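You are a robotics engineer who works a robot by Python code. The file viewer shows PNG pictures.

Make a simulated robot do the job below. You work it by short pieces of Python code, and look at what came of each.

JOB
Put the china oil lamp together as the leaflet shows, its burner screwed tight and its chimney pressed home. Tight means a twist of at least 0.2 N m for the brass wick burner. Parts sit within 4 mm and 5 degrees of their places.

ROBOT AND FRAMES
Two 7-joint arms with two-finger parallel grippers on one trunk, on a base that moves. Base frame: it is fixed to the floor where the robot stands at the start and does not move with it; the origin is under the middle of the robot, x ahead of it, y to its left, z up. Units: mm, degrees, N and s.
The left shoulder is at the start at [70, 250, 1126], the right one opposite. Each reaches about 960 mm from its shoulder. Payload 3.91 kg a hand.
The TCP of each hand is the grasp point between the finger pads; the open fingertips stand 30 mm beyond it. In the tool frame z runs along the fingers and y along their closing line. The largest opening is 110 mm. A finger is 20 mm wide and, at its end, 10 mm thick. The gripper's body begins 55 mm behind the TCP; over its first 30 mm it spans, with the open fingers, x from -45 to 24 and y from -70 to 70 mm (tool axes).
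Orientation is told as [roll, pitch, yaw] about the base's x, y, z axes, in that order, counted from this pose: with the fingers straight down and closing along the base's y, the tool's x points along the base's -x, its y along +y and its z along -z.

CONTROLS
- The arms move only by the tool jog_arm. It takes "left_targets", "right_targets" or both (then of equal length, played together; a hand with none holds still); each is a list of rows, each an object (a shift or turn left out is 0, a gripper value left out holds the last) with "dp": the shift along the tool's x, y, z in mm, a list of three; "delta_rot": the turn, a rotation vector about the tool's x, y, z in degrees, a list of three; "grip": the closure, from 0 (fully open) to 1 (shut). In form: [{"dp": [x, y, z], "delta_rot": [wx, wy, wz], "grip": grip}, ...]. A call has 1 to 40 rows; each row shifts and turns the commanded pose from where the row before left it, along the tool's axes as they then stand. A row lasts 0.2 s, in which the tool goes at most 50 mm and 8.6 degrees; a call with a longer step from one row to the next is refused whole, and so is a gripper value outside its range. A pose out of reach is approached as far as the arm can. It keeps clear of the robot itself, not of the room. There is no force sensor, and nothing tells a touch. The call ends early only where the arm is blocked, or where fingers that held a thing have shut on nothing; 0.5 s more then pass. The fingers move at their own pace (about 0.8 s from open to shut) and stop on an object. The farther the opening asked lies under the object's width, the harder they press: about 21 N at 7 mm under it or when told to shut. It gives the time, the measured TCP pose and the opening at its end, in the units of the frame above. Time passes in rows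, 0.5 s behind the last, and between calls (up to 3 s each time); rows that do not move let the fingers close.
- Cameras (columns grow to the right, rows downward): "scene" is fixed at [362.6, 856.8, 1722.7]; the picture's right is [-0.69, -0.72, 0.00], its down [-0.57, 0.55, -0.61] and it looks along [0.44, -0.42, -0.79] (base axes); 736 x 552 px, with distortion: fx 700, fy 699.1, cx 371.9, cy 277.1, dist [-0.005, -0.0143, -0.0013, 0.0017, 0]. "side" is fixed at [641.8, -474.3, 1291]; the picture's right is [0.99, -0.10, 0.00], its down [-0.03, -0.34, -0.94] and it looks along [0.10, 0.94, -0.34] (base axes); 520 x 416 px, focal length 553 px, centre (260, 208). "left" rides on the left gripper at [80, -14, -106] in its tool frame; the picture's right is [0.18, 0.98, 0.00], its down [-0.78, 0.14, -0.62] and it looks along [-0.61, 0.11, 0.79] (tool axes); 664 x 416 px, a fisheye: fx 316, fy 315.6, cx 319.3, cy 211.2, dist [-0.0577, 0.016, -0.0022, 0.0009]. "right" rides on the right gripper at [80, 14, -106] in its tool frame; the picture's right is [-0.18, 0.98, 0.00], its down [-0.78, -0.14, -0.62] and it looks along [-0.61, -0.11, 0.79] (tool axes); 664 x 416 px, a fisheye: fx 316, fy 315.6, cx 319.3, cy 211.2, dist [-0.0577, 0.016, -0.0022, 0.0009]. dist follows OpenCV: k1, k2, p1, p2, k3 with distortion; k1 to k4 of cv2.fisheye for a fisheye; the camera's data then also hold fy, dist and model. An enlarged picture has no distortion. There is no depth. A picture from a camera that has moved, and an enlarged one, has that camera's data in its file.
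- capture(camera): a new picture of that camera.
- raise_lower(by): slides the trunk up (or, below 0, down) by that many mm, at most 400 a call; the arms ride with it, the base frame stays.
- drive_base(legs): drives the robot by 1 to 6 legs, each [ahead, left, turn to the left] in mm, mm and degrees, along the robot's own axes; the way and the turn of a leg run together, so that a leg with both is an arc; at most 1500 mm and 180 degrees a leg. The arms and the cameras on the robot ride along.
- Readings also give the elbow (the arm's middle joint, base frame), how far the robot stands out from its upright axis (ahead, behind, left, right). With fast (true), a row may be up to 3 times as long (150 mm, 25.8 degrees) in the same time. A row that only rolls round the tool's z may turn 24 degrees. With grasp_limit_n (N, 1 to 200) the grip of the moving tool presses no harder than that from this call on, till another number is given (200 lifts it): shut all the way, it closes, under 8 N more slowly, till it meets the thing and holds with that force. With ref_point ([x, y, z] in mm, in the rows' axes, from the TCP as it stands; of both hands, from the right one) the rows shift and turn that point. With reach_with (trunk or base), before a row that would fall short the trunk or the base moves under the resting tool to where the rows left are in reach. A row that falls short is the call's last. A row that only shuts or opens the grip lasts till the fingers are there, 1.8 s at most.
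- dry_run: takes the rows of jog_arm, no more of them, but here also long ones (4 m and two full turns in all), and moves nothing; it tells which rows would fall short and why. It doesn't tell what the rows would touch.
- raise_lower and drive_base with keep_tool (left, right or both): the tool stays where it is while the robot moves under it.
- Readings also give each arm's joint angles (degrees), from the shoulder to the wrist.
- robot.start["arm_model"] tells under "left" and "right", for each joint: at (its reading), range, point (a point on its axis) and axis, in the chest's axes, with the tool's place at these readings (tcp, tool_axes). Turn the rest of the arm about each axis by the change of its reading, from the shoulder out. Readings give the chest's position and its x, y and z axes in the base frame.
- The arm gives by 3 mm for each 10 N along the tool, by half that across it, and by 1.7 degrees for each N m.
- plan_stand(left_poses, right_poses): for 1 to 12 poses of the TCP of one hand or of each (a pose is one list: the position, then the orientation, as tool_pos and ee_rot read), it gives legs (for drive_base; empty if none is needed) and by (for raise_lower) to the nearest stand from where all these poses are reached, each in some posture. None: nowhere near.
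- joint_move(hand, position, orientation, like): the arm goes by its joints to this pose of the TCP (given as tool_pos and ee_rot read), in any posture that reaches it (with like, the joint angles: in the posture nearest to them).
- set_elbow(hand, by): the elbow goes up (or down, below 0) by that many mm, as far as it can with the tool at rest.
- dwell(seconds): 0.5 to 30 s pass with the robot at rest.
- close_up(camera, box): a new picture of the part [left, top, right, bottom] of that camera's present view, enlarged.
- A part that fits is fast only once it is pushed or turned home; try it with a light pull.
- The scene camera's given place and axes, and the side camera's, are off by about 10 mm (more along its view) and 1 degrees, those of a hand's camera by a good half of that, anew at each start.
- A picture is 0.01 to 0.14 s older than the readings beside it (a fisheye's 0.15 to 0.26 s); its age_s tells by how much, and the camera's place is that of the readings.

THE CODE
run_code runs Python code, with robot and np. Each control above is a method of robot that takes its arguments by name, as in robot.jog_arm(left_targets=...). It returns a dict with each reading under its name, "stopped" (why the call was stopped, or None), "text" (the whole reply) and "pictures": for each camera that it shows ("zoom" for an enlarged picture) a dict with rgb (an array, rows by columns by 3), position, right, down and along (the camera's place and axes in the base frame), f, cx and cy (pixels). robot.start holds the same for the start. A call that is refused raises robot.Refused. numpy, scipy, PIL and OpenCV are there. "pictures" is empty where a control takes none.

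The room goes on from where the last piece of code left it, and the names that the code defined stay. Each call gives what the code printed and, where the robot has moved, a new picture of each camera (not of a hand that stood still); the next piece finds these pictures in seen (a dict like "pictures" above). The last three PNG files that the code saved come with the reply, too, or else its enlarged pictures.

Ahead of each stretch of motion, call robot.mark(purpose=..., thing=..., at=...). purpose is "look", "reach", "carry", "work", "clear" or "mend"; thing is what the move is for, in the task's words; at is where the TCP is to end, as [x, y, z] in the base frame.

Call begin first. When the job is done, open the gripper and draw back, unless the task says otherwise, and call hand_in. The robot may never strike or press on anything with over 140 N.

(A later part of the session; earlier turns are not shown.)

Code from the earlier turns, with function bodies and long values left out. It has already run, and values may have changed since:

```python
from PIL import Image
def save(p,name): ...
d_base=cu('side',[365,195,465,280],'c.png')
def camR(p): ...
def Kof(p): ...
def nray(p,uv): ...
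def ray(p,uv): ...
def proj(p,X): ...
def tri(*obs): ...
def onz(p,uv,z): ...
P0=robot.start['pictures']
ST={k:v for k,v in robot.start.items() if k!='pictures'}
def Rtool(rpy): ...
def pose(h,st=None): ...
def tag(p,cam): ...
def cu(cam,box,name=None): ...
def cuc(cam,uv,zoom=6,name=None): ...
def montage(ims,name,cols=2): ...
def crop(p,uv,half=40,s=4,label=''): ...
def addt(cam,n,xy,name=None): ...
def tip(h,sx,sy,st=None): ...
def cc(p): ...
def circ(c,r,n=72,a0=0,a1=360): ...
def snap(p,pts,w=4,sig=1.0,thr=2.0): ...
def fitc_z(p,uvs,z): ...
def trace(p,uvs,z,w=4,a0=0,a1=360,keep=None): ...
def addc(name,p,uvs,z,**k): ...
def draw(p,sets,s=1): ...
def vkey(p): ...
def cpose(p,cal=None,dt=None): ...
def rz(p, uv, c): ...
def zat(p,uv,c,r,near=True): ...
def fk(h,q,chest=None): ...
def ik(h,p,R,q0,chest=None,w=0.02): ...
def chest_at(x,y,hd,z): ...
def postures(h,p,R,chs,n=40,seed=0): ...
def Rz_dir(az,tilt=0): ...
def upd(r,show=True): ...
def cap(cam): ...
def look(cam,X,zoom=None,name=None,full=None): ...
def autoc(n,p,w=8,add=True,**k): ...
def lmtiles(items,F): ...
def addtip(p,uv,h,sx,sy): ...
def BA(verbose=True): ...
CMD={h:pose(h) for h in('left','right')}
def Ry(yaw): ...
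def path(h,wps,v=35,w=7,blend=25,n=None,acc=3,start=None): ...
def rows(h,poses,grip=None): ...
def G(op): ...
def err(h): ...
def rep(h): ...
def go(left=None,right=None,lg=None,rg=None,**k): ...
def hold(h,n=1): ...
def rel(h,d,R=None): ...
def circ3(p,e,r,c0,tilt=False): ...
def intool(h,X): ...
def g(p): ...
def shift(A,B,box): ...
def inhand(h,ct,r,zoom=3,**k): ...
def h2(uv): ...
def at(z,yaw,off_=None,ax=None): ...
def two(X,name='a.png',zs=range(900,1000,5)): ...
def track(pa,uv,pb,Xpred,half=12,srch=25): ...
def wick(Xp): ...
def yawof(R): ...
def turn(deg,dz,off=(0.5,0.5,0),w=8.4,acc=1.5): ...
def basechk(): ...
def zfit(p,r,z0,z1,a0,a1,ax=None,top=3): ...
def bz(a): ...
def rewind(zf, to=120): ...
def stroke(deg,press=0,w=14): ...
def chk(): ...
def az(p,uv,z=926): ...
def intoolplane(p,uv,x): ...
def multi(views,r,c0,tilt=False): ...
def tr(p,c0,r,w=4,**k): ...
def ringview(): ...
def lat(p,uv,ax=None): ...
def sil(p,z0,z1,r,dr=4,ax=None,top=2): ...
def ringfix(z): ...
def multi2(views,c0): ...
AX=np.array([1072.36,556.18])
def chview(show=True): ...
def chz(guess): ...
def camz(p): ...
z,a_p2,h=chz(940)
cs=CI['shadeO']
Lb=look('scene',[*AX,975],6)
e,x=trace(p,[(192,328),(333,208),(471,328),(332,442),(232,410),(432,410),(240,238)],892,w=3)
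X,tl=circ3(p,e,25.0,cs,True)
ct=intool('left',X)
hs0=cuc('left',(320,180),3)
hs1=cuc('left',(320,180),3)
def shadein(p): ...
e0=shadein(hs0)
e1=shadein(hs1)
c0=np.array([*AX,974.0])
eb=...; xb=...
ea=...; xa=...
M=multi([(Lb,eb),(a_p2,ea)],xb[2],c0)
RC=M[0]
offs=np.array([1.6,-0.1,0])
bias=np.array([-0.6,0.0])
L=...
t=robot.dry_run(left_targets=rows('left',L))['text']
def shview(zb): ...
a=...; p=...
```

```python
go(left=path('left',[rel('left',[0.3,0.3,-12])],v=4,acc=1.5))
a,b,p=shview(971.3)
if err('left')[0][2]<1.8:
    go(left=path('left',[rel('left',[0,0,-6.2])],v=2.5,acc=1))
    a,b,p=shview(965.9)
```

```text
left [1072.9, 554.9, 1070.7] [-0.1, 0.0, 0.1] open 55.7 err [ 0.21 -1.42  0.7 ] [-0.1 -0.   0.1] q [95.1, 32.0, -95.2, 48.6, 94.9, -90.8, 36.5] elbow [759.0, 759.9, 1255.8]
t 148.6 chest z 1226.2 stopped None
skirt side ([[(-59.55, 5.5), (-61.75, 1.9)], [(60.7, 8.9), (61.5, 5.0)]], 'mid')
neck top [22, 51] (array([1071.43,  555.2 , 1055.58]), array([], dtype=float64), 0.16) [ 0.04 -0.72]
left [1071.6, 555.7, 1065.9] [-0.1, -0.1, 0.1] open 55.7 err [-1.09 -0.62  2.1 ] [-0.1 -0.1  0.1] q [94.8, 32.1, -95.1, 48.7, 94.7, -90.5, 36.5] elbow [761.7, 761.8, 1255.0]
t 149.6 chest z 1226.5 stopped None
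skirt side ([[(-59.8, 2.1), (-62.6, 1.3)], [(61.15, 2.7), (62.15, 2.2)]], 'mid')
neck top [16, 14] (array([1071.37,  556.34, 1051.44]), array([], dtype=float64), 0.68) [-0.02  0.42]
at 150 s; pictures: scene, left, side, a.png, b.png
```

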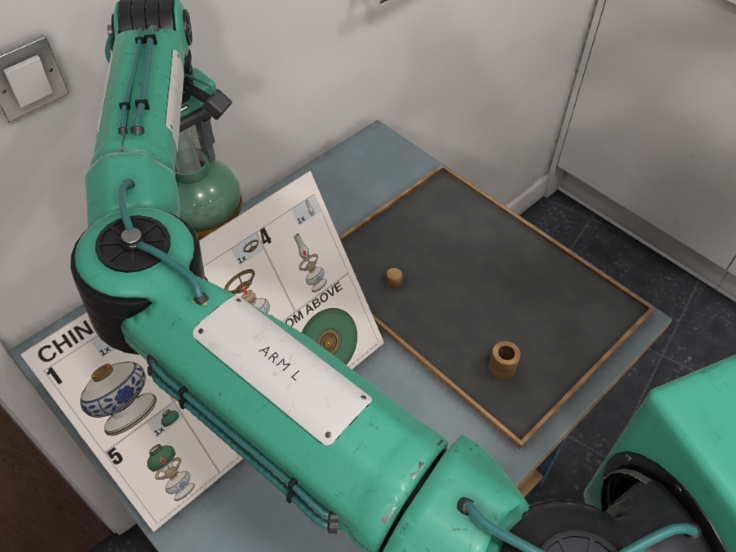

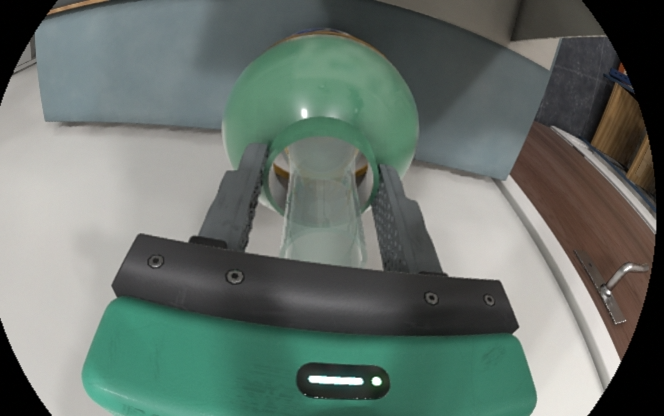

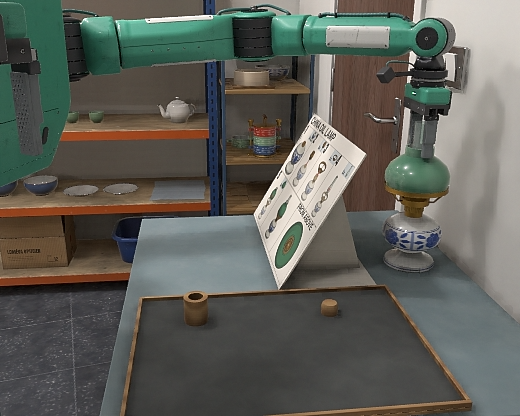

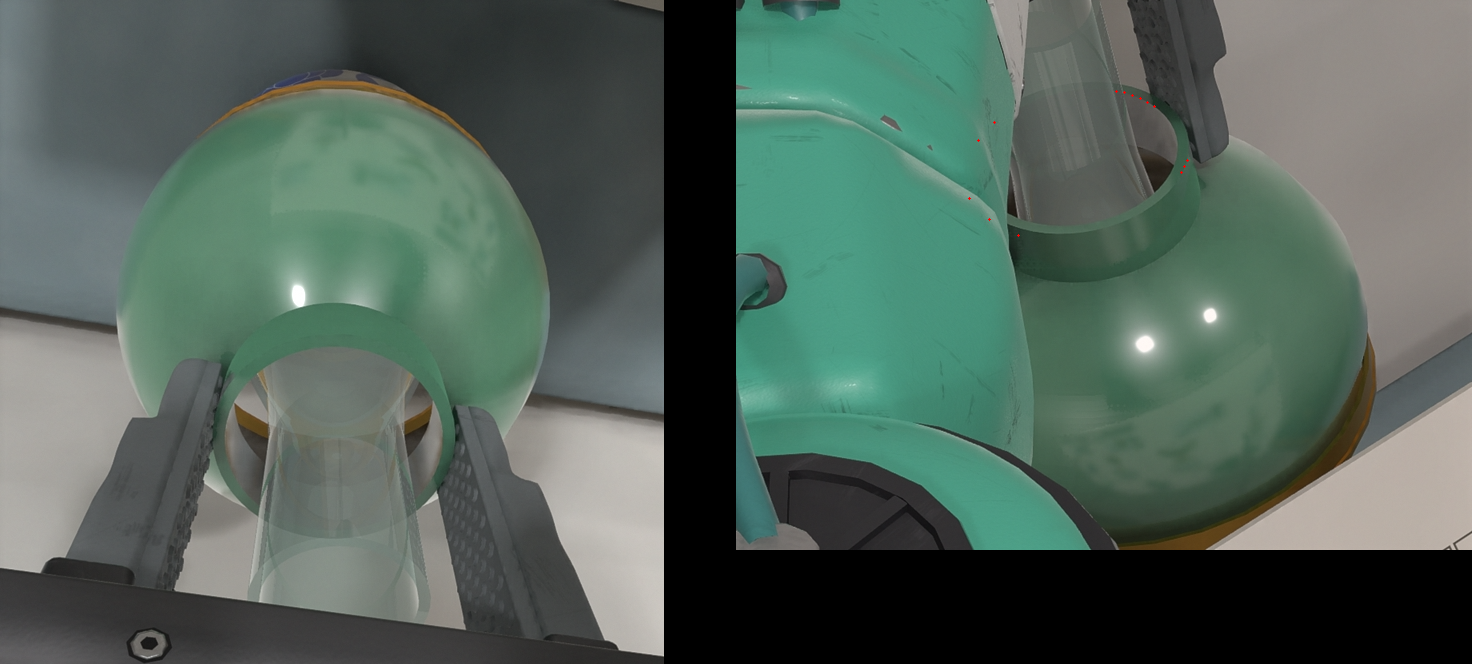

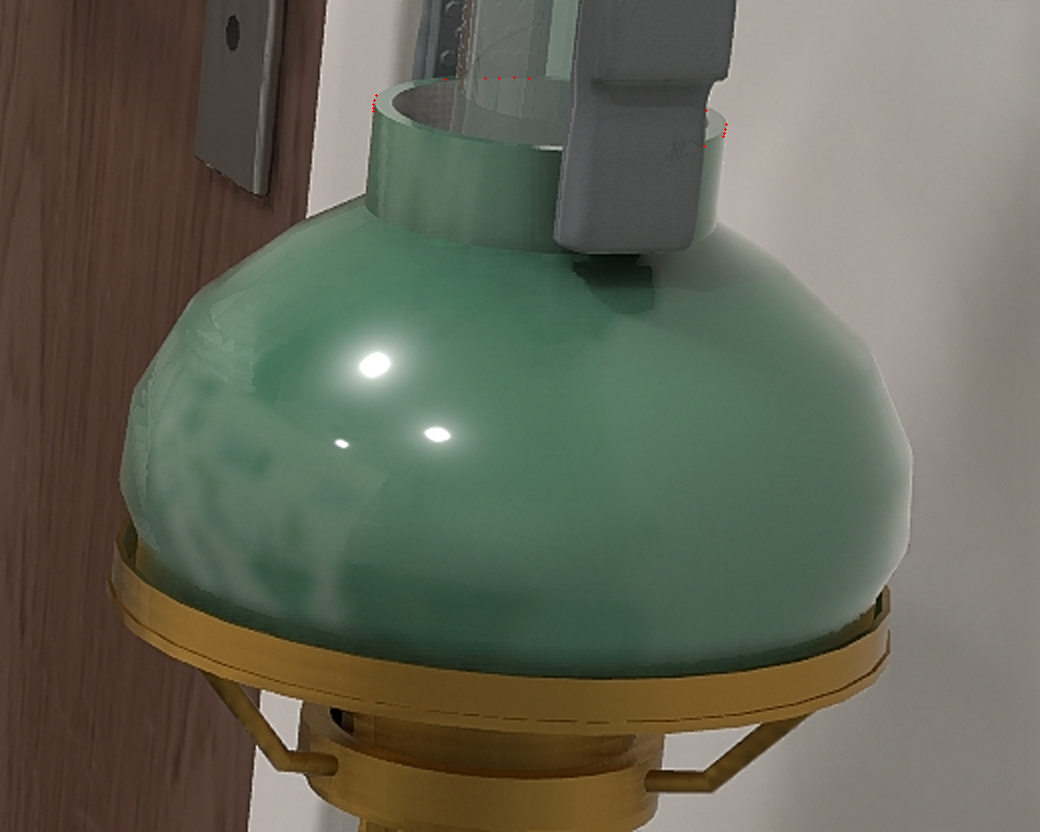

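```python
robot.mark(purpose='clear',thing='green shade',at=[760,450,1200])
p0,R=CMD['left']
go(left=[(p0+[0,0,z],R) for z in (1,1,2,6,18,40,68,92,106,112)],lg={1:0.0})
a=look('side',[*AX,1045],6);b=look('scene',[*AX,1045],6);p=look('left',[*AX,1050],2.6)
X=np.r_[RC[:2],1051.3]; V=[(q,tr(q,X,28.03,3)[0]) for q in (a,b)]; print('shade neck',[len(v[1]) for v in V],multi(V,28.03,X,True))
X=np.r_[AX,1099.5]; V2=[(q,tr(q,X,16.03,3)[0]) for q in (a,b)]; print('chimney top',[len(v[1]) for v in V2],multi(V2,16.03,X)); print('axis',AX)
montage([p,draw(b,[V[1][1],V2[1][1]])],'a.png')
L=path('left',[([760,450,1200],Ry(-10))],v=38)
t=robot.dry_run(left_targets=rows('left',L))['text'];print(t)
if 'every row' in t: go(left=L)
f1=look('side',[*AX,950],2.4); f2=look('side',[*AX,950],6); d=cu('side',[365,195,465,280])
print('base since start px',shift(d_base,d,(170,180,340,270)),shift(d_base,d,(100,310,360,385)))
print('flange',zfit(f2,28.8,930,940,215,285),'hub top',zfit(f2,30,942,949,215,280,ax=RC[:2]),'collar',sil(f2,911,916,18,dr=2.5)[:3])
FD=cap('side'); print('leaflet px',shift(P0['side'],FD,(255,130,345,285)),'switch',shift(P0['side'],FD,(435,35,480,100)))
montage([f1,f2],'b.png')
```

```text
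left [1072.5, 556.7, 1175.6] [0.1, 0.0, 0.1] open 109.5 err [-0.19  0.38 -0.2 ] [0.1 0.  0.1] q [102.9, 29.2, -94.1, 43.1, 96.0, -99.8, 34.0] elbow [752.5, 747.1, 1304.3]
t 153.1 chest z 1224.6 stopped None
shade neck [40, 33] (array([1071.74,  555.16, 1051.99]), array([0.17, 0.56]), 0.23)
chimney top [48, 37] (array([1072.8 ,  555.87, 1100.04]), array([], dtype=float64), 0.69)
axis [1072.36  556.18]
every row is in reach
left [760.4, 448.7, 1200.7] [0.2, 0.0, -9.7] open 109.5 err [ 0.4 -1.3  0.7] [ 0.2  -0.03  0.3 ] q [109.8, 39.2, -89.5, 106.9, 108.4, -98.0, 79.3] elbow [728.8, 816.8, 1337.0]
t 156.6 chest z 1225.6 stopped None
base since start px ([-7.074999809265137, 1.2079999446868896], 0.959) ([-1.2070000171661377, 1.746999979019165], 0.975)
flange [(934.0, 1.36), (936.55, 0.24), (935.2, 0.22)] hub top [(946.2, 4.6), (947.85, 0.43), (947.05, 0.27)] collar ([[(-18.0, 6.1), (-16.8, 0.7)], [(17.95, 9.6), (15.85, 0.3)]], 'mid', -0.03)
leaflet px ([-0.039000000804662704, 0.125], 0.968) switch ([-0.0, 0.1080000028014183], 0.993)
at 157 s; pictures: scene, left, side, a.png, b.png
```

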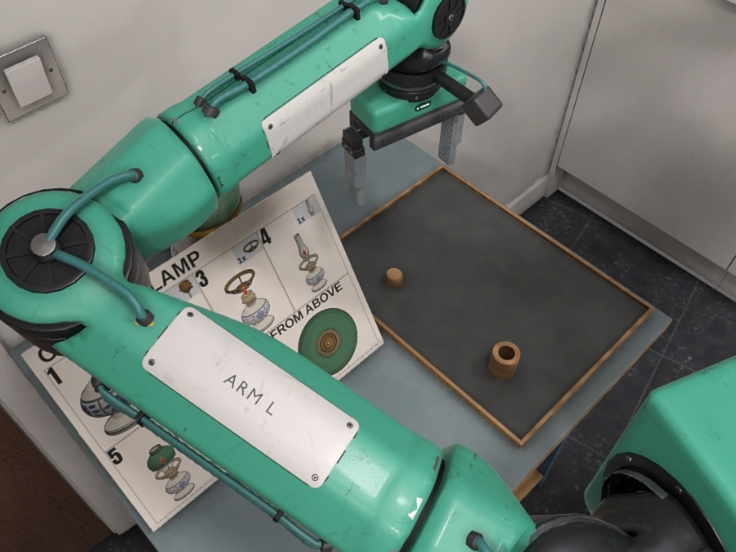

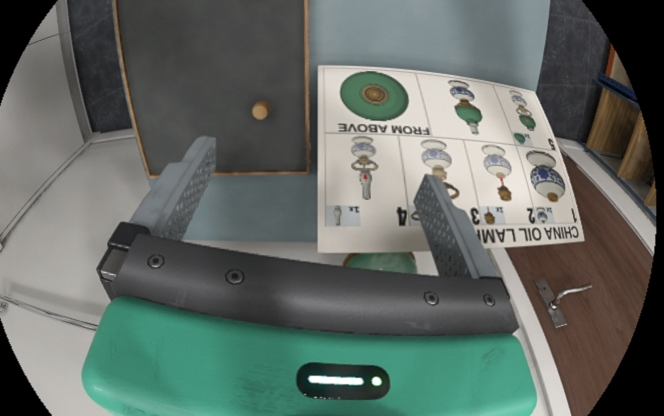

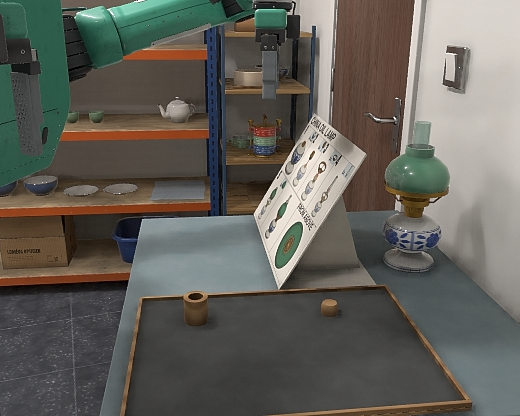

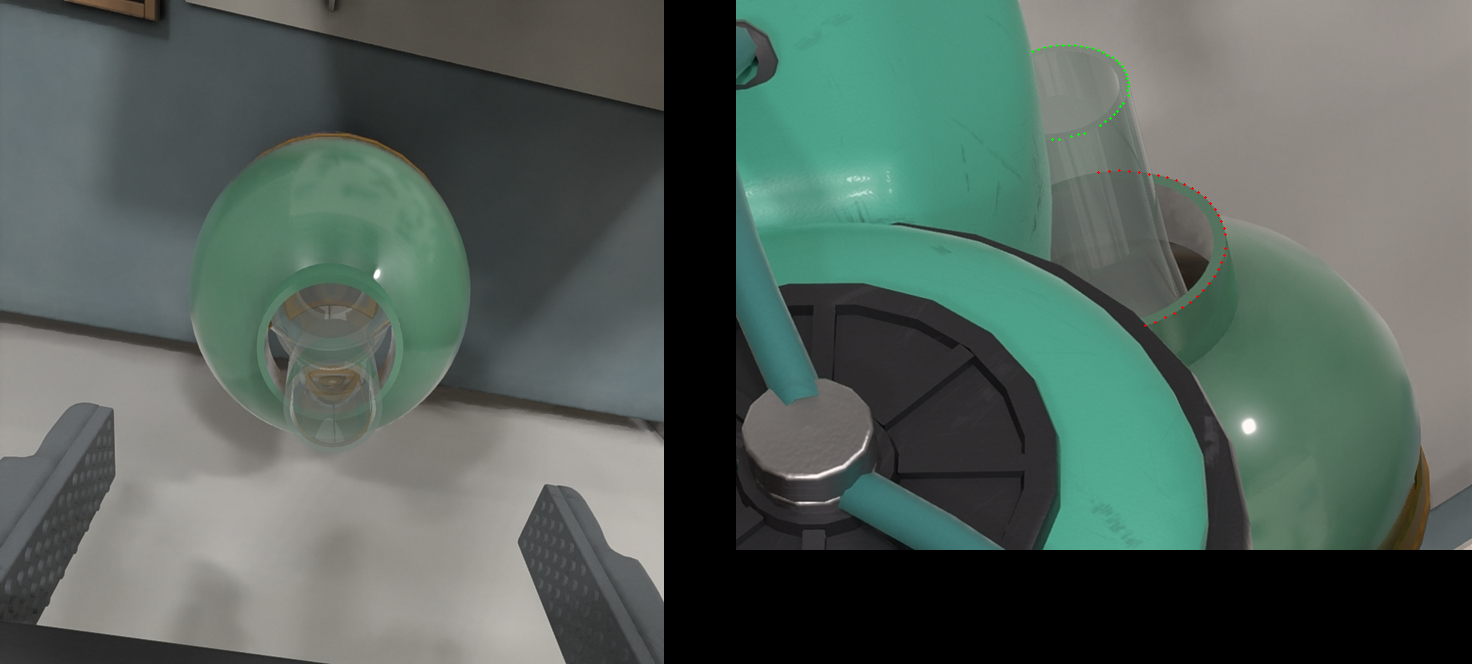

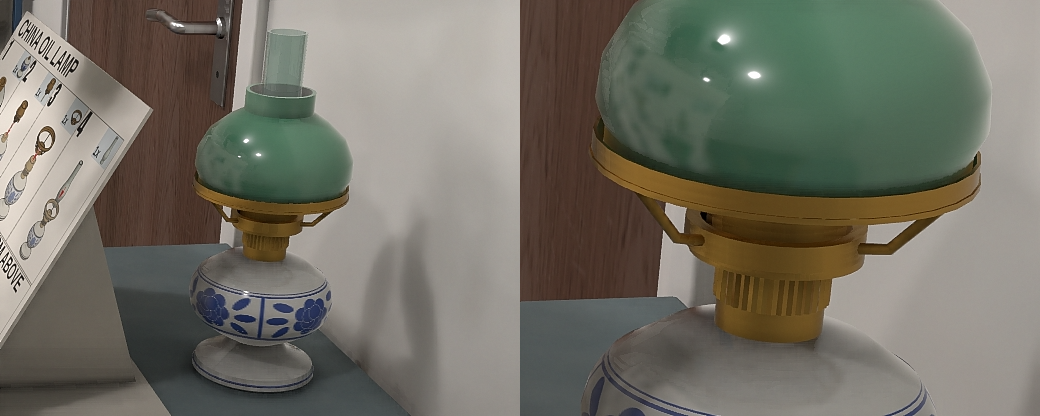

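Request:
hand_in()

```text
Handed in.
```

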